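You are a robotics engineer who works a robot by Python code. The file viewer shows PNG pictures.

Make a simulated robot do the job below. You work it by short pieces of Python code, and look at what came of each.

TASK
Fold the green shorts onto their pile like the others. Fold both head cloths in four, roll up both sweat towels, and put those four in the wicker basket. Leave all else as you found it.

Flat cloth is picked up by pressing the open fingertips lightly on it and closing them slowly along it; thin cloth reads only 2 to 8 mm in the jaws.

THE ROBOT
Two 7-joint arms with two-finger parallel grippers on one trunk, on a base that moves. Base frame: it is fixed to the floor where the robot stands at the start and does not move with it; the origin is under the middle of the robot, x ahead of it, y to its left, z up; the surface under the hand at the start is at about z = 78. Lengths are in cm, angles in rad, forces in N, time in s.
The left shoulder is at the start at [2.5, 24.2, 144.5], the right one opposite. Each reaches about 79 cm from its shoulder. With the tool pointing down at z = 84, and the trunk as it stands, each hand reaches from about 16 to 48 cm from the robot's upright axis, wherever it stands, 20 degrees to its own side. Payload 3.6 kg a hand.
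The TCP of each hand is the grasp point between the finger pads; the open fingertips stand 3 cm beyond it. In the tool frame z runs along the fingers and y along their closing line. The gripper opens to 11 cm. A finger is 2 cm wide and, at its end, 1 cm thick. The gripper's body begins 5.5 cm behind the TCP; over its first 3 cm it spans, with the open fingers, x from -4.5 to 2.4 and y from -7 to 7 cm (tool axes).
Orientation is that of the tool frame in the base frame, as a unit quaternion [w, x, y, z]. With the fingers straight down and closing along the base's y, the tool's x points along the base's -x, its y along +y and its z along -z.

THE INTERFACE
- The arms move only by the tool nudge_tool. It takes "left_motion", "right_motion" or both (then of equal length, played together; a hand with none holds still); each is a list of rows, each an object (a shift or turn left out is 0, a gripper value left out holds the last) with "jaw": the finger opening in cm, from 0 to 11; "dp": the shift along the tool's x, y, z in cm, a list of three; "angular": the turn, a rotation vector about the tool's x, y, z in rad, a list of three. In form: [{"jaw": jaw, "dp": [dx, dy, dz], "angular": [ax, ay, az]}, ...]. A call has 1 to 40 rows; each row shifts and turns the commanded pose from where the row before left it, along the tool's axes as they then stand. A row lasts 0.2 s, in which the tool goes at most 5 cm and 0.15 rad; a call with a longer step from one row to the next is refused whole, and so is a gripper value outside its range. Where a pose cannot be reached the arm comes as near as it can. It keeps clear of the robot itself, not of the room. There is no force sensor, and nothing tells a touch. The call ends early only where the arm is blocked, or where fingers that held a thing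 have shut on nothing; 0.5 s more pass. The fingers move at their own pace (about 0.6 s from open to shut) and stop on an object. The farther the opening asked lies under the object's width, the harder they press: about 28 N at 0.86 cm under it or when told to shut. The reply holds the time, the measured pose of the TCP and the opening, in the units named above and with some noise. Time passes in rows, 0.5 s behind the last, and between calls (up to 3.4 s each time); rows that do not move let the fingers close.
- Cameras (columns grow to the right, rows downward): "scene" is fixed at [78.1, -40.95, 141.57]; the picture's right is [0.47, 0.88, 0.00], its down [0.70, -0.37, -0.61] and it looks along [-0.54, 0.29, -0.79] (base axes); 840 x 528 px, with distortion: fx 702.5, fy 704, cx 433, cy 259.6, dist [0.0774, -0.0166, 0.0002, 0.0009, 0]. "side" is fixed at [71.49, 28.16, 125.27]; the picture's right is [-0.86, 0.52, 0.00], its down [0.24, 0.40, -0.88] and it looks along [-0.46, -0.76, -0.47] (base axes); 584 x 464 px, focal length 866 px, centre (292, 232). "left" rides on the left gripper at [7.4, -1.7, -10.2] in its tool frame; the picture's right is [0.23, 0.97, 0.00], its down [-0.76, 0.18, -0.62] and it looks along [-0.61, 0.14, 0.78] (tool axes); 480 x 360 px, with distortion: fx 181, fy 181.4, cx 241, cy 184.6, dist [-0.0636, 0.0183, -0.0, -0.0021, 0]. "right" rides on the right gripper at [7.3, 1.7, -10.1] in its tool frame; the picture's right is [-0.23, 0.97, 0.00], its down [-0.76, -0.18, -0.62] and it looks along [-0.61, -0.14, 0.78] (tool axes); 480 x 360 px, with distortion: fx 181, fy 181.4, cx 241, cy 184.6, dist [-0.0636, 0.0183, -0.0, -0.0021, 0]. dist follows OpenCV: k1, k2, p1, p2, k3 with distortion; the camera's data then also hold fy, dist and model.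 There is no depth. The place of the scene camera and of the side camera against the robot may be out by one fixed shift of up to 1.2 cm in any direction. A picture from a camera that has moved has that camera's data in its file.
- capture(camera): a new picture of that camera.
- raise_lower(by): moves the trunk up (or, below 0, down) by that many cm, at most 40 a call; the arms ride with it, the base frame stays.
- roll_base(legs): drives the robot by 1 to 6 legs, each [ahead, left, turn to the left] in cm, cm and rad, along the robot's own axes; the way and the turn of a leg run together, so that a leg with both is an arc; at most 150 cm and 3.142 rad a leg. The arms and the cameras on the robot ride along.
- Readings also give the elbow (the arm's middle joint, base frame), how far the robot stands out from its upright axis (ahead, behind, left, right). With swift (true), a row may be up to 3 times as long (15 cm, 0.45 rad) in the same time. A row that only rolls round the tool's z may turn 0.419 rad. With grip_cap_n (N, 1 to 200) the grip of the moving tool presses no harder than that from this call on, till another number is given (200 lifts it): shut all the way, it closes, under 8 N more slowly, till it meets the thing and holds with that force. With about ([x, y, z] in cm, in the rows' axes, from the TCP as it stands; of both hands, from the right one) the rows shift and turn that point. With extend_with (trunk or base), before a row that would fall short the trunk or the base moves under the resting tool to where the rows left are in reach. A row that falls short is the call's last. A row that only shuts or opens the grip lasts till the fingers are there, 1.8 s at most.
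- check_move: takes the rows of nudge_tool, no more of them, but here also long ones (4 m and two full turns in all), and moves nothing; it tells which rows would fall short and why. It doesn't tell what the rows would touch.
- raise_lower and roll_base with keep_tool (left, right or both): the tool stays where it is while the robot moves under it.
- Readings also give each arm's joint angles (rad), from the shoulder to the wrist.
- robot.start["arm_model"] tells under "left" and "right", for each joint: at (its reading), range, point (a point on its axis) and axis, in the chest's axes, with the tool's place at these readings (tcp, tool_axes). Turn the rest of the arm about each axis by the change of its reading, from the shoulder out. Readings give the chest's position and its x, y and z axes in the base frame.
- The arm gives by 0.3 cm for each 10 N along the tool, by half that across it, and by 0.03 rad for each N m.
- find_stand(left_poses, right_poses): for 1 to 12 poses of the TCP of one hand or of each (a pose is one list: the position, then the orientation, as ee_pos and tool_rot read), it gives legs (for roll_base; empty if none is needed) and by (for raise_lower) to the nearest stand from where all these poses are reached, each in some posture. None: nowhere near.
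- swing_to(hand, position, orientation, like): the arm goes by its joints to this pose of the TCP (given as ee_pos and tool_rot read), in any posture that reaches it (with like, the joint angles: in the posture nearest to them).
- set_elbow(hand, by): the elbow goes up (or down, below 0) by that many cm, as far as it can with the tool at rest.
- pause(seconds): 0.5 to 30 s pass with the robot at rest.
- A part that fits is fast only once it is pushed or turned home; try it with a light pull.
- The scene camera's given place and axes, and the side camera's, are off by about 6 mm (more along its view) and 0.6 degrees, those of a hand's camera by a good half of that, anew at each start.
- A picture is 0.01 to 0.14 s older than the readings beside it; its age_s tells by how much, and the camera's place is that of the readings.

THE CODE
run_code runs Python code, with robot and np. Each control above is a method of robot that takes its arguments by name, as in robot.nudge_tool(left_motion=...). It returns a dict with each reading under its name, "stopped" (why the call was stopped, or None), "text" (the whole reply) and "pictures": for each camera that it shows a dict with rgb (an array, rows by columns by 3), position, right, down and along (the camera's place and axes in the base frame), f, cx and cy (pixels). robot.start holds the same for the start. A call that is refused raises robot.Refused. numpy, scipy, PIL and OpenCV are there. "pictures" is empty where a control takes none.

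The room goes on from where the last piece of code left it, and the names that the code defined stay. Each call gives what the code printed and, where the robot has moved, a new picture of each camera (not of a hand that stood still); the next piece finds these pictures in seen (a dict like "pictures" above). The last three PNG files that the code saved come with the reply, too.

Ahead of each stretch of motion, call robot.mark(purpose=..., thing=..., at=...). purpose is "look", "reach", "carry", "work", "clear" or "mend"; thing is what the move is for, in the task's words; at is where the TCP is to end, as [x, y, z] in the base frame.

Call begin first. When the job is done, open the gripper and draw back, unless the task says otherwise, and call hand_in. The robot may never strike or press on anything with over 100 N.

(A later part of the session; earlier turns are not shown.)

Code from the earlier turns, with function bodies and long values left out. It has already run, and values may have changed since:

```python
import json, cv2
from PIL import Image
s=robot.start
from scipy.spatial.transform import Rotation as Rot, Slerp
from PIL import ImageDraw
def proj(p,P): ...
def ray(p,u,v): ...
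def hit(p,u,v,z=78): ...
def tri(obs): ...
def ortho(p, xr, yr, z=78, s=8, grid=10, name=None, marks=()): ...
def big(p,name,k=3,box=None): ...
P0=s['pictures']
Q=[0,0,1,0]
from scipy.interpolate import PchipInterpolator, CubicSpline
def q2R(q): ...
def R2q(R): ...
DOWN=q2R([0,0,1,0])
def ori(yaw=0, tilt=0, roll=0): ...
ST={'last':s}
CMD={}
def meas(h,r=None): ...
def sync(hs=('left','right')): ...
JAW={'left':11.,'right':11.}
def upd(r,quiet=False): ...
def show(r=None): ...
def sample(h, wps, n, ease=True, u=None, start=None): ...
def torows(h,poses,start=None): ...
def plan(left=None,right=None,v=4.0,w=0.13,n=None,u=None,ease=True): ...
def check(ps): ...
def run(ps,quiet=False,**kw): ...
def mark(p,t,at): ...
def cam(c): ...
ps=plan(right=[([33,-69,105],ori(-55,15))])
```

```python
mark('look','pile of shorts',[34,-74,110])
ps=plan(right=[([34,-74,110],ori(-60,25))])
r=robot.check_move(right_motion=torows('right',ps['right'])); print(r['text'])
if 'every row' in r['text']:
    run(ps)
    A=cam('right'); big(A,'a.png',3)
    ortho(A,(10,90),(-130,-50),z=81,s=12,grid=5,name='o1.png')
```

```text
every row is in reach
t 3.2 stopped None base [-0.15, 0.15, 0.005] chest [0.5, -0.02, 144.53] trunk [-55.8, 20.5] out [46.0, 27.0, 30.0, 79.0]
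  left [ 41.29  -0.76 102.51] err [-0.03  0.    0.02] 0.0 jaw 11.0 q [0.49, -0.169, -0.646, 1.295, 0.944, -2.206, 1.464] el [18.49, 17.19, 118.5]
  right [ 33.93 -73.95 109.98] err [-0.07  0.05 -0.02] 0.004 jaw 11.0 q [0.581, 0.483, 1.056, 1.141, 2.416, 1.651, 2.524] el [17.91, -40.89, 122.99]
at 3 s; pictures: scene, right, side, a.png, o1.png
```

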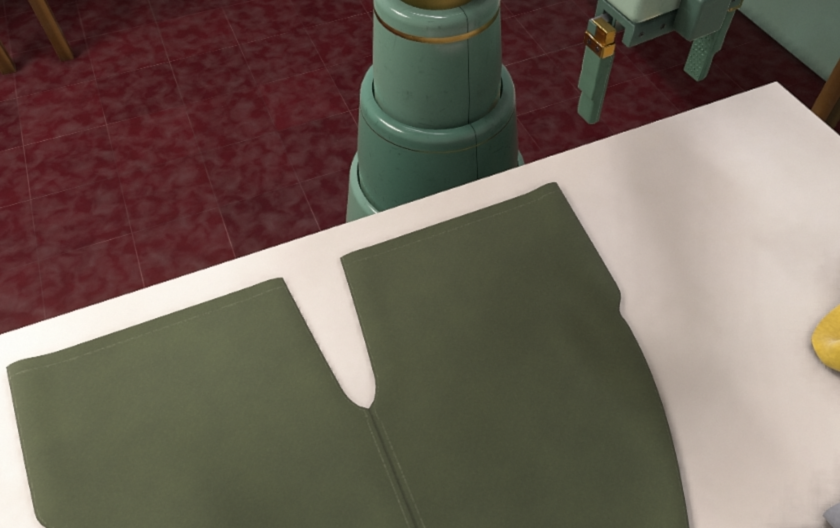

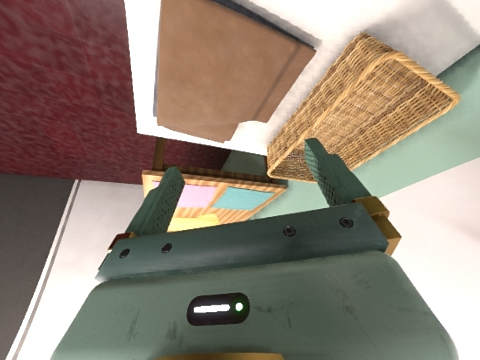

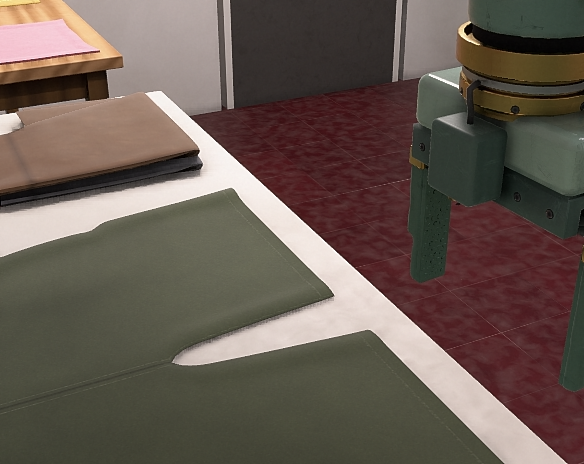

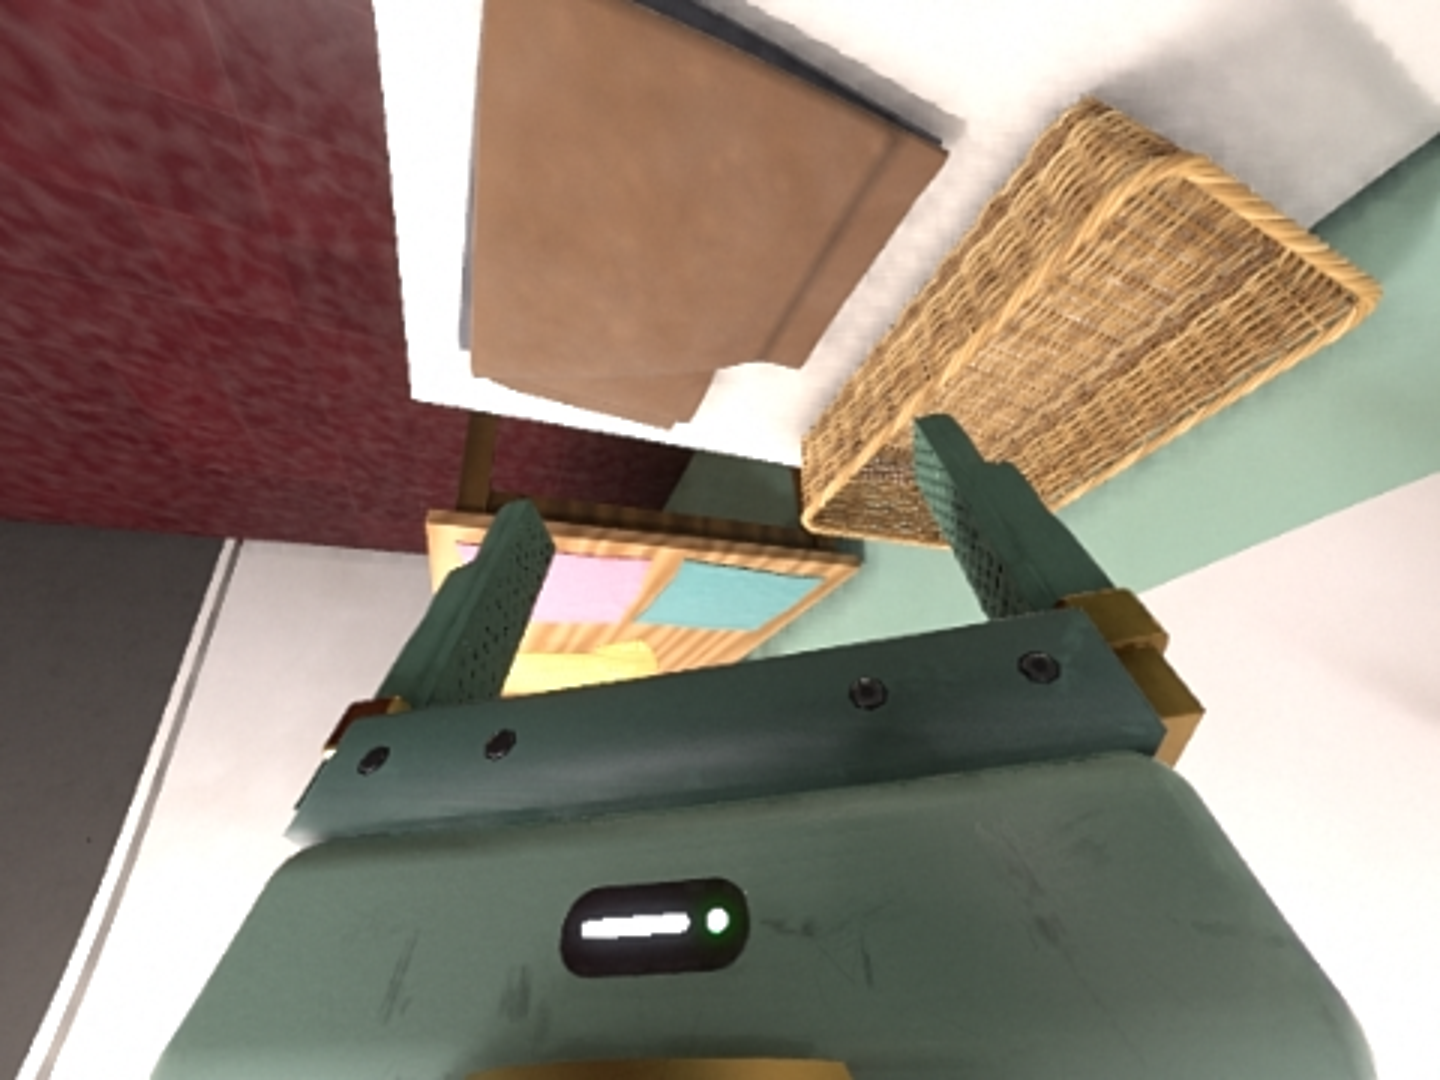

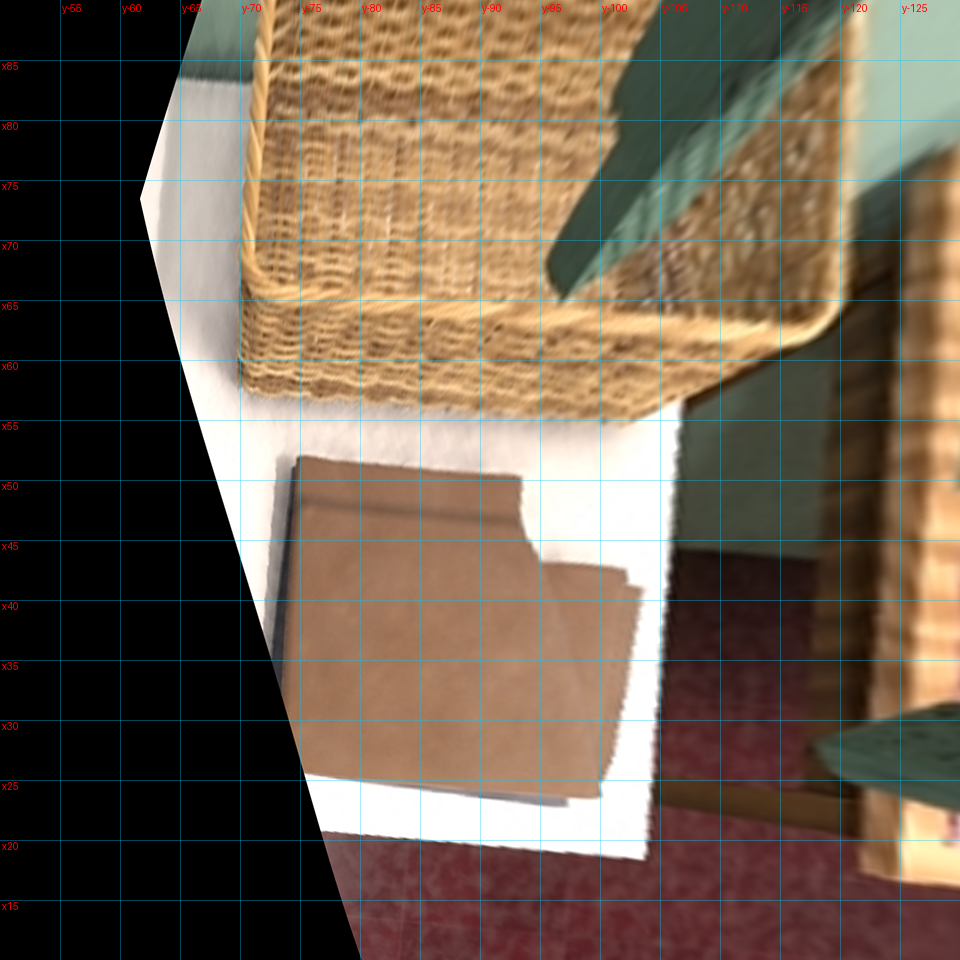

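```python
def drawpts(p,pts,name,k=3,box=None):
    im=Image.fromarray(p['rgb']); x0=y0=0
    if box: im=im.crop(box); x0,y0=box[:2]
    im=im.resize((int(im.width*k),int(im.height*k)),Image.BICUBIC); d=ImageDraw.Draw(im)
    for P in pts:
        u,v=proj(p,P); u=(u+.5-x0)*k; v=(v+.5-y0)*k; d.ellipse([u-2,v-2,u+2,v+2],fill=(255,0,0))
    if name: im.save(name)
    return im
def tips(r,h):
    p,R=meas(h,r); w=r[h+'_gripper_width']/2
    return [p+R.apply([x,sg*(w+t),3]) for sg in(-1,1) for x in(-1,1) for t in (0,1)]
T=tips(s,'left')+tips(s,'right')
a=drawpts(P0['scene'],T,None,5,(150,190,350,290)); b=drawpts(P0['scene'],T,None,5,(550,40,750,140))
c=drawpts(P0['side'],T,None,5,(200,110,400,210)); 
im=Image.new('RGB',(1000,1500)); im.paste(a,(0,0)); im.paste(b,(0,500)); im.paste(c,(0,1000)); im.save('a.png')
drawpts(P0['side'],T,'b.png',4,(390,240,584,410))
a=drawpts(P0['right'],tips(s,'right'),None,5,(140,120,340,200)); b=drawpts(P0['left'],tips(s,'left'),None,5,(140,120,340,200))
im=Image.new('RGB',(1000,800)); im.paste(a,(0,0)); im.paste(b,(0,400)); im.save('c.png')
```

```text
at 3 s; pictures: a.png, b.png, c.png
```

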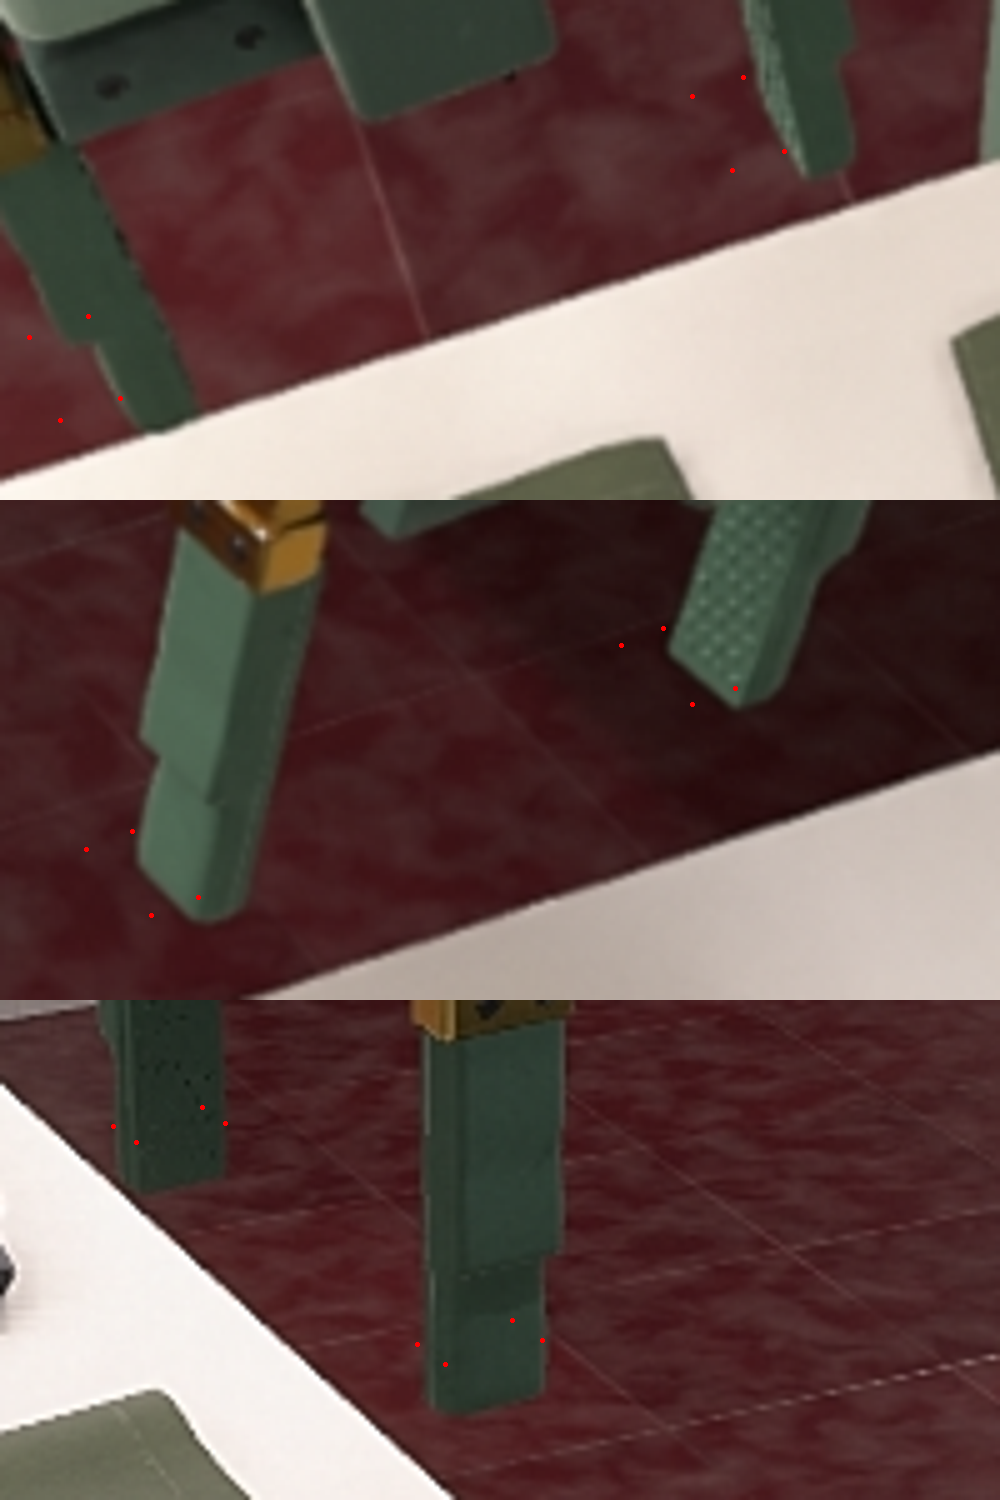

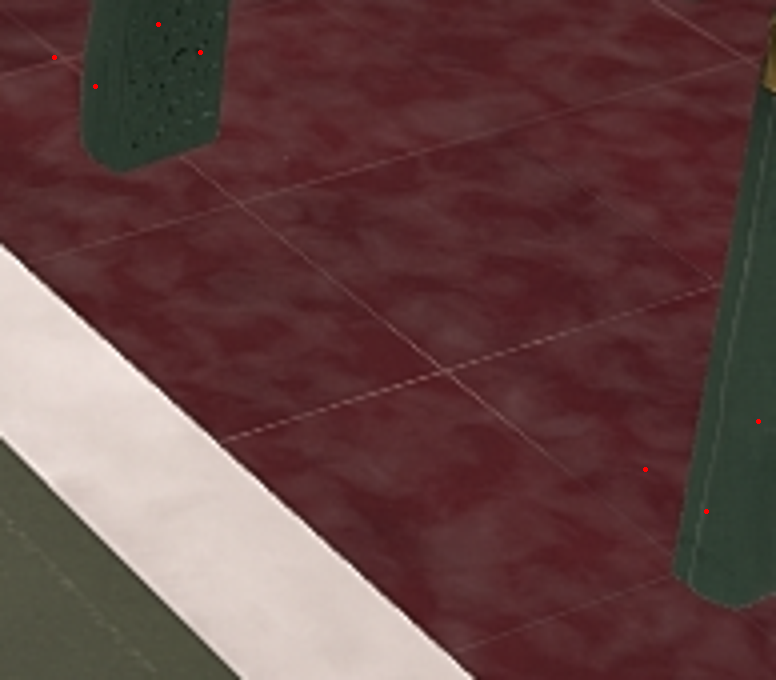

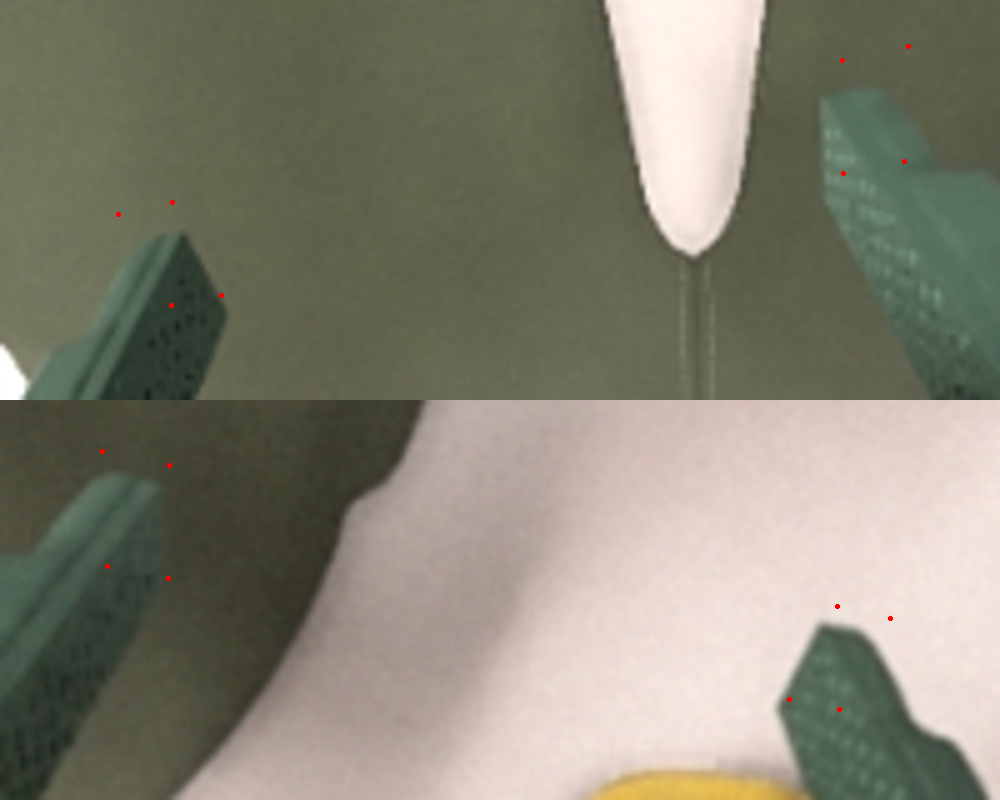

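```python
from scipy.optimize import least_squares
def corr(p,name,x):
    q=dict(p); M=np.stack([p['right'],p['down'],p['along']],1)
    q['position']=p['position']+M@x[:3]
    M2=M@Rot.from_rotvec(x[3:6]).as_matrix()
    q['right'],q['down'],q['along']=M2.T
    return q
names=['scene','side','left','right']
FT=[('scene','right',-1,1,311.1,225.1),('scene','right',-1,-1,189.5,272.5),('scene','left',-1,1,697.1,81.1),('scene','left',1,1,683.1,69.9),('scene','left',-1,-1,598.5,121.1),
('side','right',-1,-1,227.9,148.1),('side','right',1,-1,244.5,144.5),('side','left',-1,-1,420.25,282.5),('side','left',1,-1,444,274.5),('side','left',-1,1,558.5,383.3),
('right','right',1,-1,176.3,166.1),('right','right',-1,-1,184.9,182.3),('right','right',1,1,303.7,139.3),('right','right',-1,1,304.7,159.9),
('left','left',1,-1,171.9,136.3),('left','left',-1,-1,171.9,157.5),('left','left',1,1,303.5,164.5),('left','left',-1,1,295.3,180.9)]
V={'scene':P0['scene'],'side':P0['side'],'left':P0['left'],'right':P0['right'],'right2':A}
def f3(x): return x/3-.5
CP=[ # crotch, hem corners, table corners, waist of the pile
 ('c',[('scene',369.5,407.5),('side',f3(516),f3(1087)),('right',278.2,170.8),('left',f3(170),f3(291))]),
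 ('c',[('scene',282.3,277),('side',f3(1002),f3(885)),('right',f3(747),f3(174))]),
 ('c',[('scene',340,257.6),('side',f3(1110),f3(990)),('right',f3(903),f3(149))]),
 ('c',[('scene',6.5,365.5),('side',f3(697),f3(564)),('right',f3(183),f3(287))]),
 ('c',[('scene',555.5,182),('left',f3(769),f3(104))]),
 ('t',[('scene',777.5,81.5),('left',f3(1379),f3(262))]),
 ('t',[('side',f3(485),f3(273)),('right2',f3(412),f3(399))]),
 ('p',[('right',f3(331),f3(679)),('right2',f3(947),f3(153))]),
 ('p',[('right',f3(128),f3(697)),('right2',f3(800),f3(368))]),
 ('p',[('side',f3(430),f3(277)),('right2',f3(472),f3(376))]),
]
X0=np.array([tri([(V[c],u,v) for c,u,v in o])[0] for _,o in CP])
def res(x,verbose=False):
    C={n:x[6*i:6*i+6] for i,n in enumerate(names)}
    L,W,G,zt,zc=x[24:29]; dh={'left':x[29:32],'right':x[32:35]}; X=x[35:].reshape(-1,3)
    VV={k:corr(p,k,C[k.rstrip('2')]) for k,p in V.items()}
    r=[]
    for c,h,a,b,u,v in FT:
        p,R=meas(h,s); P=p+R.apply([a*W,b*(5.5+G),L])+(dh[h] if c!=h else 0)
        r+=list((proj(VV[c],P)-[u,v])/(1.0 if c!=h else .7))
    for (k,o),P in zip(CP,X):
        for c,u,v in o:
            h=c.rstrip('2')
            r+=list((proj(VV[c],P-(dh[h] if h in dh else 0))-[u,v])/1.0)
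        if k=='t': r.append((P[2]-zt)/.05)
        if k=='c': r.append((P[2]-zc)/.2)
    if verbose: print(np.round(r,1))
    for n in names:
        st,sr=(1.0,.011) if n in('scene','side') else(.35,.006)
        r+=list(C[n][:3]/st)+list(C[n][3:]/sr)
    r+=[(L-3)/.3,(W-1)/.1,G/.1,(zt-78)/.6,(zc-zt-.5)/.3]+list(dh['left']/.25)+list(dh['right']/.25)
    return np.array(r)
x0=np.r_[np.zeros(24),3,1,0,78,78.4,np.zeros(6),X0.ravel()]
sol=least_squares(res,x0,loss='soft_l1'); x=sol.x; res(x,True)
CAL={n:x[6*i:6*i+6] for i,n in enumerate(names)}
print({k:np.round(v,3) for k,v in CAL.items()}); print('L,W,G,zt,zc',np.round(x[24:29],2),'dh',np.round(x[29:35],2)); print(np.round(x[35:].reshape(-1,3),1))
def cam(c): return corr(robot.capture(camera=c)['pictures'][c],c,CAL[c])
def cc(c,p): return corr(p,c,CAL[c])
```

```text
[ 0.   0.6  0.1 -0.   0.1 -0.2  0.6 -0.1 -0.3 -0.4  0.2 -0.2  0.6 -0.4
 -0.8  0.2  0.2 -0.1  0.2 -0.2 -0.   0.   0.2  0.4  0.2  0.1 -0.5 -0.9
  0.1  0.6  0.1 -0.1  0.2 -0.8 -0.5  0.  -0.5  0.1  0.3  0.2  1.1  0.8
 -0.3  0.2 -0.4 -0.3 -0.3  0.4  0.2 -0.1  0.9 -0.1  0.2 -0.5 -0.9 -0.1
  0.1 -0.4 -0.8  0.1  0.1 -0.6  0.8 -0.4 -0.5  1.2  0.1  0.8  0.3 -0.4
  0.8 -0.4  0.1  0.4  0.7 -0.   0.1 -0.3  0.2 -0.2 -0.1 -0.1 -0.2  0.2
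  0.1  0.   0.1 -0.1 -0.  -0.2 -0.  -0.2 -0.1]
{'scene': array([-0.427, -0.224, -0.277, -0.002, -0.012,  0.007]), 'side': array([ 0.075, -0.921,  0.229,  0.002, -0.005,  0.001]), 'left': array([ 0.155, -0.198, -0.254,  0.003,  0.002,  0.002]), 'right': array([ 0.091, -0.389, -0.729,  0.003, -0.001,  0.001])}
L,W,G,zt,zc [3.100e+00 9.400e-01 4.000e-02 7.776e+01 7.838e+01] dh [-0.19 -0.01 -0.3   0.28  0.06  0.26]
[[  47.7  -33.4   78.3]
 [  28.7  -35.3   78.4]
 [  29.1  -28.5   78.2]
 [  26.1  -63.3   78.6]
 [  31.5   -0.6   78.5]
 [  29.7   36.7   77.8]
 [  17.4 -106.5   77.8]
 [  52.6  -74.3   80. ]
 [  50.8  -93.1   80.3]
 [  23.3  -99.7   80.5]]
at 3 s; pictures: none, as the robot has not moved
```

```python
S0=cc('scene',P0['scene']); L0=cc('left',P0['left']); R0=cc('right',P0['right']); A0=cc('right',A)
for nm,p,pts in [('scene',S0,[(555.5,182),(621,293),(621,312),(660,400),(690,527),(369.5,407.5),(417,527),(6.5,365.5),(38,520)]),('left',L0,[(f3(240),f3(570)),(f3(4),f3(572)),(f3(230),f3(610)),(f3(500),f3(625)),(f3(170),f3(291))])]:
    for u,v in pts: print(nm,(round(u),round(v)),np.round(hit(p,u,v,78.4),1))
AM=s['arm_model']
def fk(h,q):
    m=AM[h]; R=Rot.identity(); t=np.zeros(3); pts=[]
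    for i in range(7):
        c=np.array(m['point'][i]); a=np.array(m['axis'][i]); a=a/np.linalg.norm(a)
        pts.append(R.apply(c)+t)
        Ri=Rot.from_rotvec(a*(q[i]-m['at'][i])); t=t+R.apply(c-Ri.apply(c)); R=R*Ri
    return R.apply(m['tcp'])+t, R*Rot.from_matrix(np.array(m['tool_axes']).T), np.array(pts)
def chest(bx,by_,hd,z):
    R=Rot.from_euler('z',hd); return np.array([bx,by_,z])+R.apply([.6,0,0]),R
def cur_chest():
    r=ST['last']; return np.array(r['chest position']),Rot.from_matrix(np.array(r['chest axes']).T)
def ik(h,P,R,ch,q0,wq=.02):
    cp,cR=ch; Pl=cR.inv().apply(np.array(P)-cp); Rl=cR.inv()*R
    lo,hi=np.array(AM[h]['range']).T; q0=np.clip(q0,lo+.011,hi-.011)
    def f(q):
        p,Rr,_=fk(h,q); return np.r_[p-Pl,(Rr*Rl.inv()).as_rotvec()*20,wq*(q-q0)]
    so=least_squares(f,q0,bounds=(lo+.01,hi-.01),max_nfev=60)
    pts=cR.apply(fk(h,so.x)[2])+cp
    return so.x,np.linalg.norm(so.fun[:6]),pts
p,R,_=fk('right',ST['last']['right_joint angles']); cp,cR=cur_chest(); print(cR.apply(p)+cp,(cR*R*meas('right')[1].inv()).magnitude())
ql=np.array(s['left_joint angles']); qr=np.array(s['right_joint angles'])
def tryst(b,Lp,Rp):
    ch=chest(b[0],b[1],np.radians(b[2]),b[3]); print('stand',b)
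    for h,ws,q in(('left',Lp,ql),('right',Rp,qr)):
        for P,R in ws:
            q,e,pts=ik(h,P,R,ch,q); print('  ',h,np.round(P,1),'e',round(e,2),np.round(q,2),'sh',np.round(pts[1]),'el',np.round(pts[3]),'wr',np.round(pts[5]))
for b in [(11,4,-45,114.5),(11,0,-40,117)]:
    tryst(b,[([74,-17,81],ori(-12,25)),([74,-25,95],ori(-8,25))],[([35,-4,81],ori(-8,0)),([34,-18,103],ori(-8,0))])
for b in [(9,-40,-25,114.5),(9,-35,-40,117)]:
    tryst(b,[([72,-45,95],ori(0,25)),([71,-54,82],ori(3,25))],[([31,-50,103],ori(0,0)),([30,-62,82],ori(0,0))])
```

```text
scene (556, 182) [31.3 -0.4 78.4]
scene (621, 293) [48.5 -3.5 78.4]
scene (621, 312) [50.4 -5.  78.4]
scene (660, 400) [60.4 -8.  78.4]
scene (690, 527) [ 70.9 -13.4  78.4]
scene (370, 408) [ 47.7 -33.3  78.4]
scene (417, 527) [ 59.9 -34.4  78.4]
scene (6, 366) [ 25.9 -63.4  78.4]
scene (38, 520) [ 43.4 -63.1  78.4]
left (80, 190) [ 71.1 -36.4  78.4]
left (1, 190) [ 76.3 -57.   78.4]
left (76, 203) [ 76.6 -38.9  78.4]
left (166, 208) [ 72.5 -14.3  78.4]
left (56, 96) [ 47.9 -33.5  78.4]
[ 33.91678068 -73.87027714 109.97322702] 0.0026476204900393054
stand (11, 4, -45, 114.5)
   left [ 74 -17  81] e 0.0 [ 0.74  0.29 -0.43  1.21  0.76 -1.84  1.41] sh [ 30.  19. 115.] el [51.  9. 94.] wr [ 66. -15.  98.]
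   left [ 74 -25  95] e 0.0 [ 1.13  0.09 -0.41  0.92  0.81 -2.08  1.55] sh [ 30.  19. 115.] el [ 52.  -0. 104.] wr [ 66. -24. 112.]
   right [35 -4 81] e 0.0 [ 0.51 -0.21 -1.23  1.74  2.32  2.85  2.65] sh [ -4. -15. 115.] el [ 13. -19.  89.] wr [ 35.  -4. 100.]
   right [ 34 -18 103] e 7.44 [ 1.05  0.1  -1.    2.08  2.85  2.85  2.79] sh [ -4. -15. 115.] el [ 15. -35. 100.] wr [ 31. -18. 117.]
stand (11, 0, -40, 117)
   left [ 74 -17  81] e 0.0 [ 0.71  0.28 -0.49  1.19  0.74 -1.73  1.34] sh [ 29.  17. 117.] el [50.  8. 96.] wr [ 66. -15.  98.]
   left [ 74 -25  95] e 0.0 [ 1.06  0.09 -0.47  0.99  0.82 -2.05  1.52] sh [ 29.  17. 117.] el [ 51.  -0. 104.] wr [ 66. -24. 112.]
   right [35 -4 81] e 0.0 [ 0.07 -0.39 -1.    1.69  1.72  2.82  2.29] sh [ -3. -20. 117.] el [  9. -11.  89.] wr [ 35.  -4. 100.]
   right [ 34 -18 103] e 12.82 [ 0.02 -0.39 -0.79  2.34  1.34  2.85  1.68] sh [ -3. -20. 117.] el [  8. -11.  89.] wr [ 25. -15. 112.]
stand (9, -40, -25, 114.5)
   left [ 72 -45  95] e 0.0 [ 0.88  0.08 -0.29  1.4   0.95 -2.41  1.55] sh [ 22. -19. 115.] el [ 46. -28.  97.] wr [ 64. -45. 112.]
   left [ 71 -54  82] e 0.0 [ 0.92 -0.02 -0.6   0.9   0.65 -1.77  1.51] sh [ 22. -19. 115.] el [ 44. -32.  98.] wr [ 63. -54.  99.]
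   right [ 31 -50 103] e 9.87 [ 0.91  0.13 -1.    2.31  2.85  2.85  2.99] sh [  1. -63. 115.] el [ 24. -75.  97.] wr [ 29. -54. 115.]
   right [ 30 -62  82] e 0.0 [ 0.56  0.49 -1.01  2.22  2.84  2.65  2.9 ] sh [  1. -63. 115.] el [ 11. -81.  91.] wr [ 30. -62. 101.]
stand (9, -35, -40, 117)
   left [ 72 -45  95] e 0.0 [ 0.71  0.17 -0.08  1.58  0.92 -2.53  1.63] sh [ 27. -18. 117.] el [ 47. -28.  96.] wr [ 64. -45. 112.]
   left [ 71 -54  82] e 0.0 [ 0.76  0.13 -0.41  1.08  0.59 -1.86  1.6 ] sh [ 27. -18. 117.] el [ 46. -31.  96.] wr [ 63. -54.  99.]
   right [ 31 -50 103] e 6.85 [ 1.    0.05 -1.12  2.19  2.85  2.85  2.92] sh [ -5. -55. 117.] el [ 17. -72. 101.] wr [ 28. -50. 118.]
   right [ 30 -62  82] e 0.0 [ 0.59  0.33 -0.99  1.94  2.85  2.52  2.6 ] sh [ -5. -55. 117.] el [  4. -73.  93.] wr [ 30. -62. 101.]
at 3 s; pictures: none, as the robot has not moved
```

```python
def segd(a,b,c,d):
    t=np.linspace(0,1,12)[:,None]; P=a+t*(b-a); Q=c+t*(d-c)
    return np.min(np.linalg.norm(P[:,None]-Q[None],axis=2))
def caps(h,pts,P,R):
    P=np.array(P,float); sg=-1 if h=='left' else 1
    return [(pts[1],pts[3],5.5),(pts[3],pts[5],5),(pts[5],P+R.apply([0,0,-10]),5),(P+R.apply([0,-5,-8]),P+R.apply([0,5,-8]),3.5),(P+R.apply([7.4,1.7*sg,-10.2]),P+R.apply([7.4,1.7*sg,-11]),2.5)]
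def tryst(b,Lp,Rp,q0=None):
    ch=chest(b[0],b[1],np.radians(b[2]),b[3]); print('stand',b)
    q=dict(q0 or {'left':ql,'right':qr})
    for lp,rp in zip(Lp,Rp):
        C={}; txt=''
        for h,(P,R) in(('left',lp),('right',rp)):
            q[h],e,pts=ik(h,P,R,ch,q[h]); C[h]=caps(h,pts,P,R)
            body=min(segd(a,b_,np.array([b[0],b[1],60.]),np.array([b[0],b[1],b[3]]))-r-12 for a,b_,r in C[h][1:])
            txt+=f'  {h[0]} e{e:.1f} {np.round(q[h],1)} el{np.round(pts[3])} body{body:.0f}'
        cl=min(segd(a,b_,c,d)-r-r2 for a,b_,r in C['left'] for c,d,r2 in C['right'])
        print(txt,'arms',round(cl,1))
    return q
Lp=[([73,-18.5,81],ori(-12,18)),([73,-23,90],ori(-8,20)),([73,-31,93],ori(-6,25)),([72.5,-40,93],ori(-3,25)),([72,-48,90],ori(0,22)),([71,-55,82],ori(3,18))]
Rp=[([36,-5.5,81],ori(-8,0)),([35.5,-12,94],ori(-8,8)),([34.5,-26,100],ori(-6,15)),([33.5,-39,100],ori(-3,15)),([32,-52,94],ori(0,8)),([31,-62,82],ori(0,0))]
for b in [(10,-4,-45,122),(10,-2,-50,122),(10,-6,-38,121)]:
    tryst(b,Lp[:3],Rp[:3])
for b in [(9,-33,-40,122),(9,-38,-28,122),(9,-30,-45,122)]:
    tryst(b,Lp[2:],Rp[2:])
```

```text
stand (10, -4, -45, 122)
  l e0.0 [ 0.6  0.4 -0.4  1.2  0.8 -1.7  1.3] el[49.  5. 99.] body23  r e0.0 [ 0.2 -0.4 -1.2  1.4  2.4  2.3  2.9] el[ 10. -18.  95.] body-4 arms 5.2
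  l e0.0 [ 0.7  0.3 -0.3  1.2  0.8 -2.   1.5] el[ 50.   1. 101.] body23  r e0.0 [ 0.7 -0.2 -1.3  1.8  2.5  2.8  2.9] el[ 15. -31. 100.] body3 arms 5.8
  l e0.0 [ 1.   0.1 -0.5  0.9  0.7 -1.9  1.5] el[ 50.  -6. 106.] body23  r e0.0 [ 0.8  0.1 -1.   2.1  2.7  2.8  2.7] el[ 11. -41. 102.] body10 arms 13.7
stand (10, -2, -50, 122)
  l e0.0 [ 0.5  0.4 -0.3  1.2  0.8 -1.8  1.3] el[50.  6. 98.] body24  r e0.0 [ 0.3 -0.4 -1.2  1.4  2.4  2.3  2.9] el[ 10. -17.  96.] body-3 arms 5.7
  l e0.0 [ 0.7  0.3 -0.2  1.3  0.8 -2.1  1.5] el[ 50.   1. 101.] body23  r e0.0 [ 0.7 -0.2 -1.3  1.8  2.6  2.7  2.8] el[ 13. -29. 100.] body4 arms 6.0
  l e0.0 [ 0.9  0.2 -0.4  1.   0.7 -1.9  1.5] el[ 50.  -6. 105.] body24  r e0.0 [ 0.8  0.1 -1.   2.   2.7  2.7  2.6] el[  9. -38. 102.] body11 arms 13.9
stand (10, -6, -38, 121)
  l e0.0 [ 0.7  0.3 -0.4  1.1  0.8 -1.7  1.2] el[48.  4. 99.] body22  r e0.0 [ 0.2 -0.4 -1.1  1.4  2.3  2.4  2.9] el[ 11. -20.  94.] body-4 arms 3.6
  l e0.0 [ 0.8  0.2 -0.4  1.1  0.8 -2.   1.4] el[ 49.  -0. 102.] body22  r e3.0 [ 0.1 -0.4 -1.   2.   1.6  2.9  2.2] el[  8. -17.  93.] body-6 arms 4.5
  l e0.0 [ 1.   0.  -0.5  0.8  0.7 -1.8  1.5] el[ 49.  -6. 108.] body22  r e4.6 [ 0.1 -0.4 -0.6  2.3  1.5  2.9  1.6] el[  8. -18.  93.] body-5 arms 12.4
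stand (9, -33, -40, 122)
  l e0.0 [ 0.4  0.5  0.   1.8  1.  -2.2  1.3] el[ 45. -13.  97.] body24  r e4.8 [ 0.6 -0.4 -1.4  1.9  2.3  2.8  3. ] el[ 17. -52. 100.] body-2 arms -2.0
  l e0.0 [ 0.6  0.3 -0.1  1.6  0.9 -2.2  1.5] el[ 46. -20.  98.] body23  r e0.7 [ 0.9 -0.2 -1.3  2.   2.6  2.9  3. ] el[ 19. -62. 103.] body1 arms 7.6
  l e0.0 [ 0.7  0.2 -0.3  1.3  0.7 -2.   1.5] el[ 47. -26. 101.] body22  r e0.0 [ 0.7  0.2 -1.1  2.1  2.8  2.7  2.8] el[ 10. -69. 100.] body8 arms 16.9
  l e0.0 [ 1.   0.1 -0.5  0.6  0.6 -1.5  1.5] el[ 47. -33. 106.] body21  r e0.0 [ 0.5  0.3 -0.9  1.8  2.9  2.3  2.6] el[  3. -68.  96.] body16 arms 20.8
stand (9, -38, -28, 122)
  l e0.0 [ 0.5  0.4 -0.2  1.6  1.  -2.1  1.2] el[ 44. -14.  99.] body25  r e6.1 [ 0.5 -0.4 -1.4  1.9  2.1  2.9  3. ] el[ 19. -54.  98.] body-2 arms -3.8
  l e0.0 [ 0.7  0.3 -0.4  1.5  0.9 -2.1  1.4] el[ 45. -20. 100.] body23  r e3.5 [ 0.7 -0.2 -1.3  2.1  2.4  2.9  3. ] el[ 22. -64. 100.] body0 arms 6.3
  l e0.0 [ 0.8  0.2 -0.5  1.1  0.8 -1.9  1.5] el[ 46. -26. 103.] body22  r e0.0 [ 0.7  0.2 -1.2  2.2  2.6  2.9  2.9] el[ 17. -74.  99.] body4 arms 16.2
  l e0.4 [ 1.1 -0.1 -1.1  0.2  1.  -1.2  1.3] el[ 45. -37. 111.] body19  r e0.0 [ 0.4  0.4 -0.9  2.   2.8  2.4  2.8] el[  6. -75.  95.] body12 arms 18.4
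stand (9, -30, -45, 122)
  l e0.0 [ 0.3  0.5  0.1  1.8  1.  -2.3  1.4] el[ 46. -13.  97.] body24  r e3.8 [ 0.7 -0.4 -1.4  1.9  2.4  2.8  3. ] el[ 16. -51. 100.] body-1 arms -0.9
  l e0.0 [ 0.5  0.3 -0.1  1.6  0.8 -2.2  1.5] el[ 47. -20.  98.] body22  r e0.0 [ 0.9 -0.2 -1.3  2.   2.6  2.9  2.9] el[ 16. -60. 103.] body2 arms 8.5
  l e0.0 [ 0.7  0.2 -0.2  1.3  0.7 -2.1  1.6] el[ 48. -26. 100.] body22  r e0.0 [ 0.7  0.2 -1.1  2.   2.8  2.7  2.6] el[  8. -66. 100.] body10 arms 17.7
  l e0.0 [ 1.   0.1 -0.5  0.6  0.6 -1.5  1.5] el[ 48. -33. 106.] body22  r e0.0 [ 0.5  0.2 -0.9  1.7  2.9  2.3  2.4] el[  3. -64.  96.] body17 arms 21.2
at 3 s; pictures: none, as the robot has not moved
```

```python
def rodr(a,th):
    K=np.array([[0,-a[2],a[1]],[a[2],0,-a[0]],[-a[1],a[0],0]])
    return np.eye(3)+np.sin(th)[:,None,None]*K+(1-np.cos(th))[:,None,None]*(K@K)
MD={h:dict(c=np.array(AM[h]['point']),a=np.array(AM[h]['axis'])/np.linalg.norm(AM[h]['axis'],axis=1)[:,None],at=np.array(AM[h]['at']),tcp=np.array(AM[h]['tcp']),T=Rot.from_matrix(np.array(AM[h]['tool_axes']).T).as_matrix(),lo=np.array(AM[h]['range'])[:,0],hi=np.array(AM[h]['range'])[:,1]) for h in AM}
def bfk(h,Q):
    m=MD[h]; N=len(Q); R=np.tile(np.eye(3),(N,1,1)); t=np.zeros((N,3)); pts=np.zeros((N,7,3)); ax=np.zeros((N,7,3))
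    for i in range(7):
        c=m['c'][i]; pts[:,i]=R@c+t; ax[:,i]=R@m['a'][i]
        R=R@rodr(m['a'][i],Q[:,i]-m['at'][i]); t=pts[:,i]-R@c
    return R@m['tcp']+t,R@m['T'],pts,ax
def bik(h,P,R,ch,Q,it=40):
    cp,cR=ch; Pl=cR.inv().apply(np.array(P,float)-cp); Rl=(cR.inv()*R).as_matrix(); m=MD[h]; Q=Q.copy()
    for k in range(it+1):
        p,Rr,pts,ax=bfk(h,Q)
        e=np.concatenate([Pl-p,20*Rot.from_matrix(Rl@Rr.transpose(0,2,1)).as_rotvec()],1)
        if k==it: break
        J=np.concatenate([np.cross(ax,p[:,None]-pts),20*ax],2).transpose(0,2,1)
        dq=(J.transpose(0,2,1)@np.linalg.solve(J@J.transpose(0,2,1)+2*np.eye(6),e[...,None]))[...,0]
        dq*=np.minimum(1,.5/(np.abs(dq).max(1,keepdims=True)+1e-9))
        Q=np.clip(Q+dq,m['lo'],m['hi'])
    return Q,np.linalg.norm(e,axis=1),pts@cR.as_matrix().T+cp
rng=np.random.default_rng(0)
def seeds(h,N=120):
    m=MD[h]; Q=rng.uniform(m['lo'],m['hi'],(N,7)); Q[:,0]=rng.uniform(-.5,1.5,N); Q[:,1]=rng.uniform(-.2,1.4,N); Q[:,2]=rng.uniform(-1.6,1.6,N); Q[:,3]=rng.uniform(.6,2,N); return Q
def best(h,P,R,b,N=120):
    ch=chest(b[0],b[1],np.radians(b[2]),b[3]); m=MD[h]
    Q,e,pts=bik(h,P,R,ch,seeds(h,N))
    mg=np.minimum(Q-m['lo'],m['hi']-Q).min(1)
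    t=np.linspace(0,1,6)[None,:,None]; fa=pts[:,3,None]+t*(pts[:,5,None]-pts[:,3,None])
    body=np.linalg.norm(fa[...,:2]-np.array(b[:2]),axis=2).min(1)-17
    sc=np.minimum(np.minimum(mg,body/15),(pts[:,3,2]-88)/15); sc[e>.2]=-9
    out={}
    for sg in(1,-1):
        i=np.where(Q[:,5]*sg>0)[0]; j=i[np.argmax(sc[i])]; out[sg]=(sc[j],Q[j],pts[j])
    return out
def rep(h,ws,b):
    for P,R in ws:
        o=best(h,P,R,b); print('  ',h[0],np.round(P),' | '.join(f"{sg:+d}: {v[0]:.2f} {np.round(v[1],1)} el{np.round(v[2][3])}" if v[0]>-5 else f'{sg:+d}: --' for sg,v in o.items()))
for b,sl in [((10,-4,-45,122),slice(0,3)),((9,-33,-40,122),slice(2,6))]:
    print(b); rep('left',Lp[sl],b); rep('right',Rp[sl],b)
for b,sl in [((10,-28,25,122),slice(0,4)),((7,-64,45,122),slice(3,6))]:
    print(b); rep('right',Lp[sl],b); rep('left',Rp[sl],b)
```

```text
(10, -4, -45, 122)
   l [ 73. -18.  81.] +1: 0.35 [ 1.1  0.7 -1.5  1.2 -2.5  1.3 -2.3] el[ 58.   8. 110.] | -1: 1.09 [ 1.   0.7 -1.3  1.2  1.3 -1.3  1.6] el[ 57.   8. 108.]
   l [ 73 -23  90] +1: 0.60 [ 1.5  0.6 -2.   1.2 -2.2  1.3 -2.1] el[ 59.   3. 119.] | -1: 1.01 [ 1.1  0.6 -1.2  1.2  1.3 -1.7  1.7] el[ 57.   5. 110.]
   l [ 73 -31  93] +1: 0.60 [ 1.5  0.3 -2.   0.9 -2.2  1.3 -2.1] el[ 56.  -4. 120.] | -1: 0.78 [ 1.4  0.4 -1.7  0.9  1.5 -1.5  1.8] el[ 56.  -3. 117.]
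   r [36. -6. 81.] +1: 0.06 [ 0.9 -0.3 -1.8  1.4 -2.8  1.8 -2.5] el[ 19. -29. 103.] | -1: 0.08 [ 0.6 -0.3 -1.5  1.4  1.3 -2.1  1.7] el[ 16. -26.  99.]
   r [ 36. -12.  94.] +1: 0.24 [ 1.3 -0.2 -1.7  1.8 -2.5  1.8 -2.3] el[ 21. -38. 115.] | -1: 0.25 [ 1.1 -0.1 -1.5  1.8  1.8 -2.2  2. ] el[ 19. -37. 108.]
   r [ 34. -26. 100.] +1: 0.42 [ 1.6  0.3 -1.7  2.1 -2.4  1.6 -2.5] el[ 13. -49. 121.] | -1: 0.42 [ 1.7  0.3 -1.8  2.1  1.7 -1.5  1.6] el[ 13. -48. 125.]
(9, -33, -40, 122)
   l [ 73 -31  93] +1: 0.48 [0.4 0.1 0.3 1.8 2.2 2.2 2.5] el[ 41. -23.  95.] | -1: 0.75 [ 1.3  1.2 -1.7  1.8  1.4 -1.4  1.8] el[ 55.  -4. 118.]
   l [ 72. -40.  93.] +1: 0.26 [0.6 0.  0.2 1.6 2.1 2.2 2.7] el[ 42. -28.  97.] | -1: 0.92 [ 0.9  0.8 -1.   1.6  1.3 -1.8  1.8] el[ 55. -12. 109.]
   l [ 72 -48  90] +1: 0.56 [ 1.5  0.6 -2.   1.3 -2.2  1.3 -1.9] el[ 57. -23. 120.] | -1: 1.01 [ 1.3  0.6 -1.5  1.3  1.4 -1.6  1.9] el[ 56. -21. 114.]
   l [ 71 -55  82] +1: 0.53 [ 1.2  0.2 -1.7  0.6 -2.2  1.3 -2.2] el[ 51. -33. 111.] | -1: 0.53 [ 1.   0.1 -1.   0.6  1.  -1.5  1.6] el[ 49. -32. 108.]
   r [ 34. -26. 100.] +1: -- | -1: --
   r [ 34. -39. 100.] +1: 0.23 [ 1.4 -0.1 -1.6  2.  -2.6  2.  -2.3] el[ 23. -67. 118.] | -1: 0.23 [ 1.5 -0.1 -1.7  2.   1.8 -1.8  2.1] el[ 23. -67. 121.]
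   r [ 32 -52  94] +1: 0.34 [ 1.3  0.3 -1.7  2.1 -2.5  1.8 -2.6] el[ 15. -77. 115.] | -1: 0.42 [ 1.7  0.2 -2.   2.1  1.7 -1.3  1.6] el[ 17. -75. 125.]
   r [ 31 -62  82] +1: 0.33 [ 0.3  0.1 -0.7  1.8  2.4  2.5  2.2] el[  3. -62.  93.] | -1: 0.73 [ 1.1  0.5 -1.7  1.8  1.6 -1.6  1.2] el[  8. -78. 108.]
(10, -28, 25, 122)
   r [ 73. -18.  81.] +1: 0.50 [ 1.2  0.1 -1.7  0.5 -2.3  1.3 -2.2] el[ 49. -37. 110.] | -1: 0.50 [ 1.2  0.1 -1.5  0.5  1.4 -1.3  1.6] el[ 49. -37. 110.]
   r [ 73 -23  90] +1: 0.54 [ 1.5  0.4 -2.   1.2 -2.1  1.3 -2. ] el[ 54. -45. 120.] | -1: 0.85 [ 1.3  0.4 -1.5  1.2  1.5 -1.6  1.8] el[ 53. -47. 114.]
   r [ 73 -31  93] +1: 0.49 [ 1.6  0.7 -2.1  1.5 -2.3  1.3 -1.9] el[ 53. -54. 123.] | -1: 1.01 [ 1.2  0.7 -1.5  1.5  1.4 -1.6  1.9] el[ 52. -56. 114.]
   r [ 72. -40.  93.] +1: 0.40 [ 0.5 -0.   0.3  1.7  2.2  2.2  2.5] el[ 39. -42.  96.] | -1: 0.84 [ 1.3  1.  -1.6  1.7  1.4 -1.4  1.7] el[ 50. -64. 117.]
   l [36. -6. 81.] +1: 0.44 [ 1.3  0.5 -2.   1.9 -2.4  1.4 -2.6] el[ 22.  17. 112.] | -1: 0.65 [ 0.9  0.5 -1.6  1.9  1.5 -1.7  1.4] el[ 18.  16. 105.]
   l [ 36. -12.  94.] +1: 0.33 [ 1.8  0.2 -2.1  2.2 -2.1  1.2 -2. ] el[ 28.  12. 128.] | -1: 0.33 [ 1.3  0.4 -1.7  2.2  1.7 -1.8  1.8] el[ 24.  16. 114.]
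   l [ 34. -26. 100.] +1: 0.18 [ 1.4 -0.1 -1.6  2.1 -2.7  2.  -2.2] el[ 32.   3. 117.] | -1: 0.18 [ 1.7 -0.1 -1.8  2.1  1.8 -1.6  2.2] el[ 32.   2. 125.]
   l [ 34. -39. 100.] +1: -- | -1: --
(7, -64, 45, 122)
   r [ 72. -40.  93.] +1: 0.63 [ 1.5  0.4 -1.9  0.9 -2.2  1.4 -2. ] el[ 54. -65. 119.] | -1: 0.82 [ 1.4  0.4 -1.6  0.9  1.5 -1.5  1.9] el[ 54. -66. 117.]
   r [ 72 -48  90] +1: 0.30 [ 1.3  0.7 -1.6  1.3 -2.6  1.5 -2.1] el[ 56. -75. 115.] | -1: 1.08 [ 1.2  0.7 -1.5  1.3  1.4 -1.5  1.9] el[ 56. -75. 114.]
   r [ 71 -55  82] +1: 0.49 [ 1.2  0.8 -1.8  1.3 -2.4  1.2 -2. ] el[ 56. -79. 114.] | -1: 1.19 [ 0.8  0.8 -1.1  1.3  1.2 -1.5  1.7] el[ 53. -81. 107.]
   l [ 34. -39. 100.] +1: 0.38 [ 2.1  0.1 -2.2  2.  -1.8  0.9 -2.4] el[ 10. -24. 135.] | -1: 0.52 [ 1.5  0.3 -1.6  2.   1.8 -1.7  1.3] el[  8. -18. 119.]
   l [ 32 -52  94] +1: 0.36 [ 1.4 -0.  -1.7  1.9 -2.5  1.7 -2.5] el[ 16. -26. 116.] | -1: 0.38 [ 1.2 -0.  -1.6  1.9  1.7 -2.   1.8] el[ 15. -27. 111.]
   l [ 31 -62  82] +1: 0.10 [ 0.9 -0.3 -1.8  1.5 -2.8  1.8 -2.6] el[ 16. -37. 104.] | -1: 0.14 [ 0.7 -0.3 -1.6  1.5  1.4 -2.1  1.7] el[ 12. -40.  99.]
at 3 s; pictures: none, as the robot has not moved
```

```python
QN=np.array([1.1,.4,-1.5,1.6,1.5,-1.7,1.7])
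def seedsN(N=24):
    Q=QN+rng.normal(0,1,(N,7))*[.4,.4,.4,.3,.3,.3,.3]; return Q
def marg(h,P,R,b):
    ch=chest(b[0],b[1],np.radians(b[2]),b[3]); m=MD[h]
    Q,e,pts=bik(h,P,R,ch,np.clip(seedsN(),m['lo'],m['hi']),25)
    mg=np.minimum(Q-m['lo'],m['hi']-Q).min(1)
    t=np.linspace(0,1,6)[None,:,None]; fa=pts[:,3,None]+t*(pts[:,5,None]-pts[:,3,None])
    body=np.linalg.norm(fa[...,:2]-np.array(b[:2]),axis=2).min(1)-17
    sc=np.minimum(np.minimum(mg,body/15),(pts[:,3,2]-88)/15); sc=np.minimum(sc,(Q[:,3]-.2)); sc[e>.2]=-1
    return sc.max()
def search(Ls,Rs,xs,ys,hs,zs,edge=lambda y:26.55+.0859*y,top=8):
    out=[]
    for y in ys:
      for dx in xs:
        for hd in hs:
          for z in zs:
            b=(round(edge(y)-dx,1),y,hd,z); m=9
            for h,W in(('left',Ls),('right',Rs)):
                for P,R in W:
                    m=min(m,marg(h,P,R,b))
                    if m<0: break
                if m<0: break
            out.append((round(m,2),b))
    out.sort(reverse=True); 
    for o in out[:top]: print(o)
    return out
o=search([([72.5,-17.5,81],ori(-12,18)),([72.5,-26,92],ori(-8,24))],[([36.5,-4.5,81],ori(-8,0)),([35,-20,99],ori(-6,12))],[15,18],[-2,3,8,13],[-40,-50,-60],[116,122])
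print()
o=search([([72.5,-42,92],ori(-3,24)),([70.5,-58,83],ori(3,18))],[([34,-38,99],ori(-6,12)),([31,-65,83],ori(0,0))],[15,18],[-26,-31,-36,-41],[-30,-40,-50],[116,122])
```

```text
(np.float64(0.32), (11.8, 3, -40, 122))
(np.float64(0.31), (12.2, 8, -50, 122))
(np.float64(0.31), (11.8, 3, -40, 116))
(np.float64(0.3), (12.2, 8, -50, 116))
(np.float64(0.27), (12.7, 13, -60, 116))
(np.float64(0.26), (12.7, 13, -60, 122))
(np.float64(0.26), (8.8, 3, -40, 116))
(np.float64(0.23), (9.2, 8, -50, 122))

(np.float64(0.27), (9.3, -26, -50, 116))
(np.float64(0.16), (8.9, -31, -50, 122))
(np.float64(0.15), (8.9, -31, -50, 116))
(np.float64(0.13), (8.5, -36, -40, 122))
(np.float64(0.12), (8.5, -36, -40, 116))
(np.float64(0.12), (5.9, -31, -50, 122))
(np.float64(0.11), (5.9, -31, -50, 116))
(np.float64(0.1), (5.5, -36, -40, 116))
at 3 s; pictures: none, as the robot has not moved
```

```python
def base(): return np.array(ST['last']['robot x, y, heading'])
def leg(frm,to):
    th=to[2]-frm[2]; c,s_=np.cos(frm[2]),np.sin(frm[2]); d=np.array([[c,s_],[-s_,c]])@(np.array(to[:2])-frm[:2])
    if abs(th)>1e-4:
        Vm=np.array([[np.sin(th),-(1-np.cos(th))],[1-np.cos(th),np.sin(th)]])/th; d=np.linalg.solve(Vm,d)
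    return [float(d[0]),float(d[1]),float(th)]
def drive(*tos,keep=None):
    f=base(); legs=[]
    for t in tos:
        t=np.array([t[0],t[1],np.radians(t[2])]); legs.append(leg(f,t)); f=t
    r=robot.roll_base(legs=legs,**({'keep_tool':keep} if keep else {})); upd(r,True); sync(); 
    if r['stopped']: print(r['text'])
    show(r); return r
def trunk(z,keep=None):
    r=robot.raise_lower(by=float(z-ST['last']['chest position'][2]),**({'keep_tool':keep} if keep else {})); upd(r,True); sync()
    if r['stopped']: print(r['text'])
    show(r); return r
mark('reach','green shorts',[72.5,-17.5,81])
drive((11.5,3,-42))
r=trunk(120,'both'); print(r['chest axes'])
```

```text
t 6.2 stopped None base [11.76, 2.92, -0.732] chest [12.01, 2.57, 144.49] trunk [-55.8, 20.5] out [46.0, 32.0, 30.0, 79.0]
  left [ 41.83 -25.24 102.49] err [0. 0. 0.] 0.0 jaw 11.0 q [0.515, -0.14, -0.696, 1.295, 0.997, -2.196, 1.499] el [38.0, 3.49, 118.7]
  right [-12.57 -74.75 109.94] err [0. 0. 0.] 0.0 jaw 11.0 q [0.581, 0.485, 1.056, 1.14, 2.416, 1.649, 2.524] el [-2.39, -39.49, 123.01]
t 7.5 stopped None base [11.74, 2.92, -0.731] chest [12.22, 2.4, 141.12] trunk [-52.2, 24.1] out [46.0, 32.0, 30.0, 79.0]
  left [ 41.85 -25.23 102.52] err [0. 0. 0.] 0.0 jaw 11.0 q [0.51, -0.176, -0.634, 1.395, 1.077, -2.403, 1.604] el [37.21, 2.79, 115.41]
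  right [-12.48 -74.86 110.01] err [0. 0. 0.] 0.0 jaw 11.0 q [0.593, 0.511, 1.012, 1.216, 2.379, 1.791, 2.473] el [-2.6, -40.1, 120.09]
[[0.744, -0.6679, -0.0209], [0.668, 0.7441, 0.0002], [0.0155, -0.0141, 0.9998]]
at 7 s; pictures: scene, right, left, side
```

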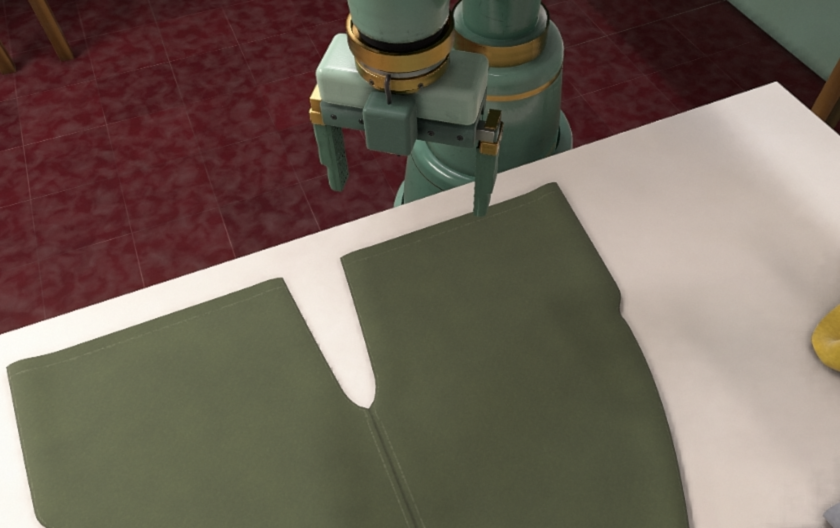

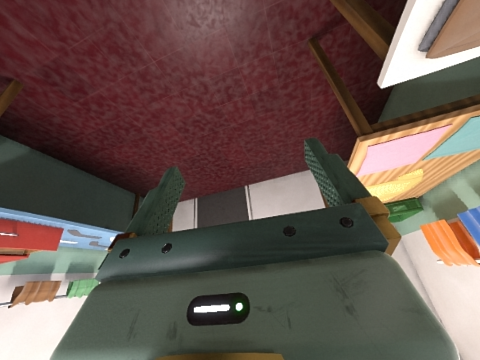

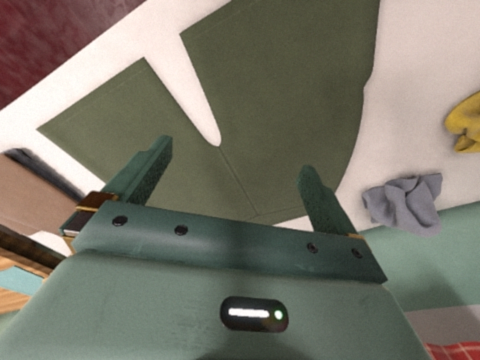

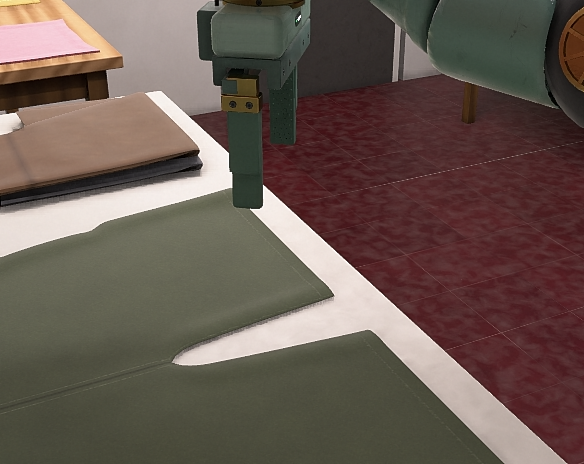

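```python
print(r['text'][:400])
L1=cc('left',seen['left']); R1=cc('right',seen['right'])
ortho(L1,(15,100),(-75,25),z=78.4,s=9,grid=5,name='o1.png')
big(R1,'a.png',2.5)
ps=plan(left=[([58,-20,104],ori(-20,30))]); check(ps)
```

```text
time: 7.5
left_ee_pos: [41.85, -25.23, 102.52]
left_tool_rot: [0.0, 0.357, 0.934, -0.004]
left_gripper_width: 11.0
left_joint angles: [0.51, -0.176, -0.634, 1.395, 1.077, -2.403, 1.604]
left_elbow: [37.21, 2.79, 115.41]
left hand out of reach, approached as far as the arm can: row 1
right_ee_pos: [-12.48, -74.86, 110.01]
right_tool_rot: [0.138, 0.758, 0.615, -0.168]
right_gripper_width: 11.0
right
every row is in reach
at 7 s; pictures: scene, side, o1.png, a.png
```

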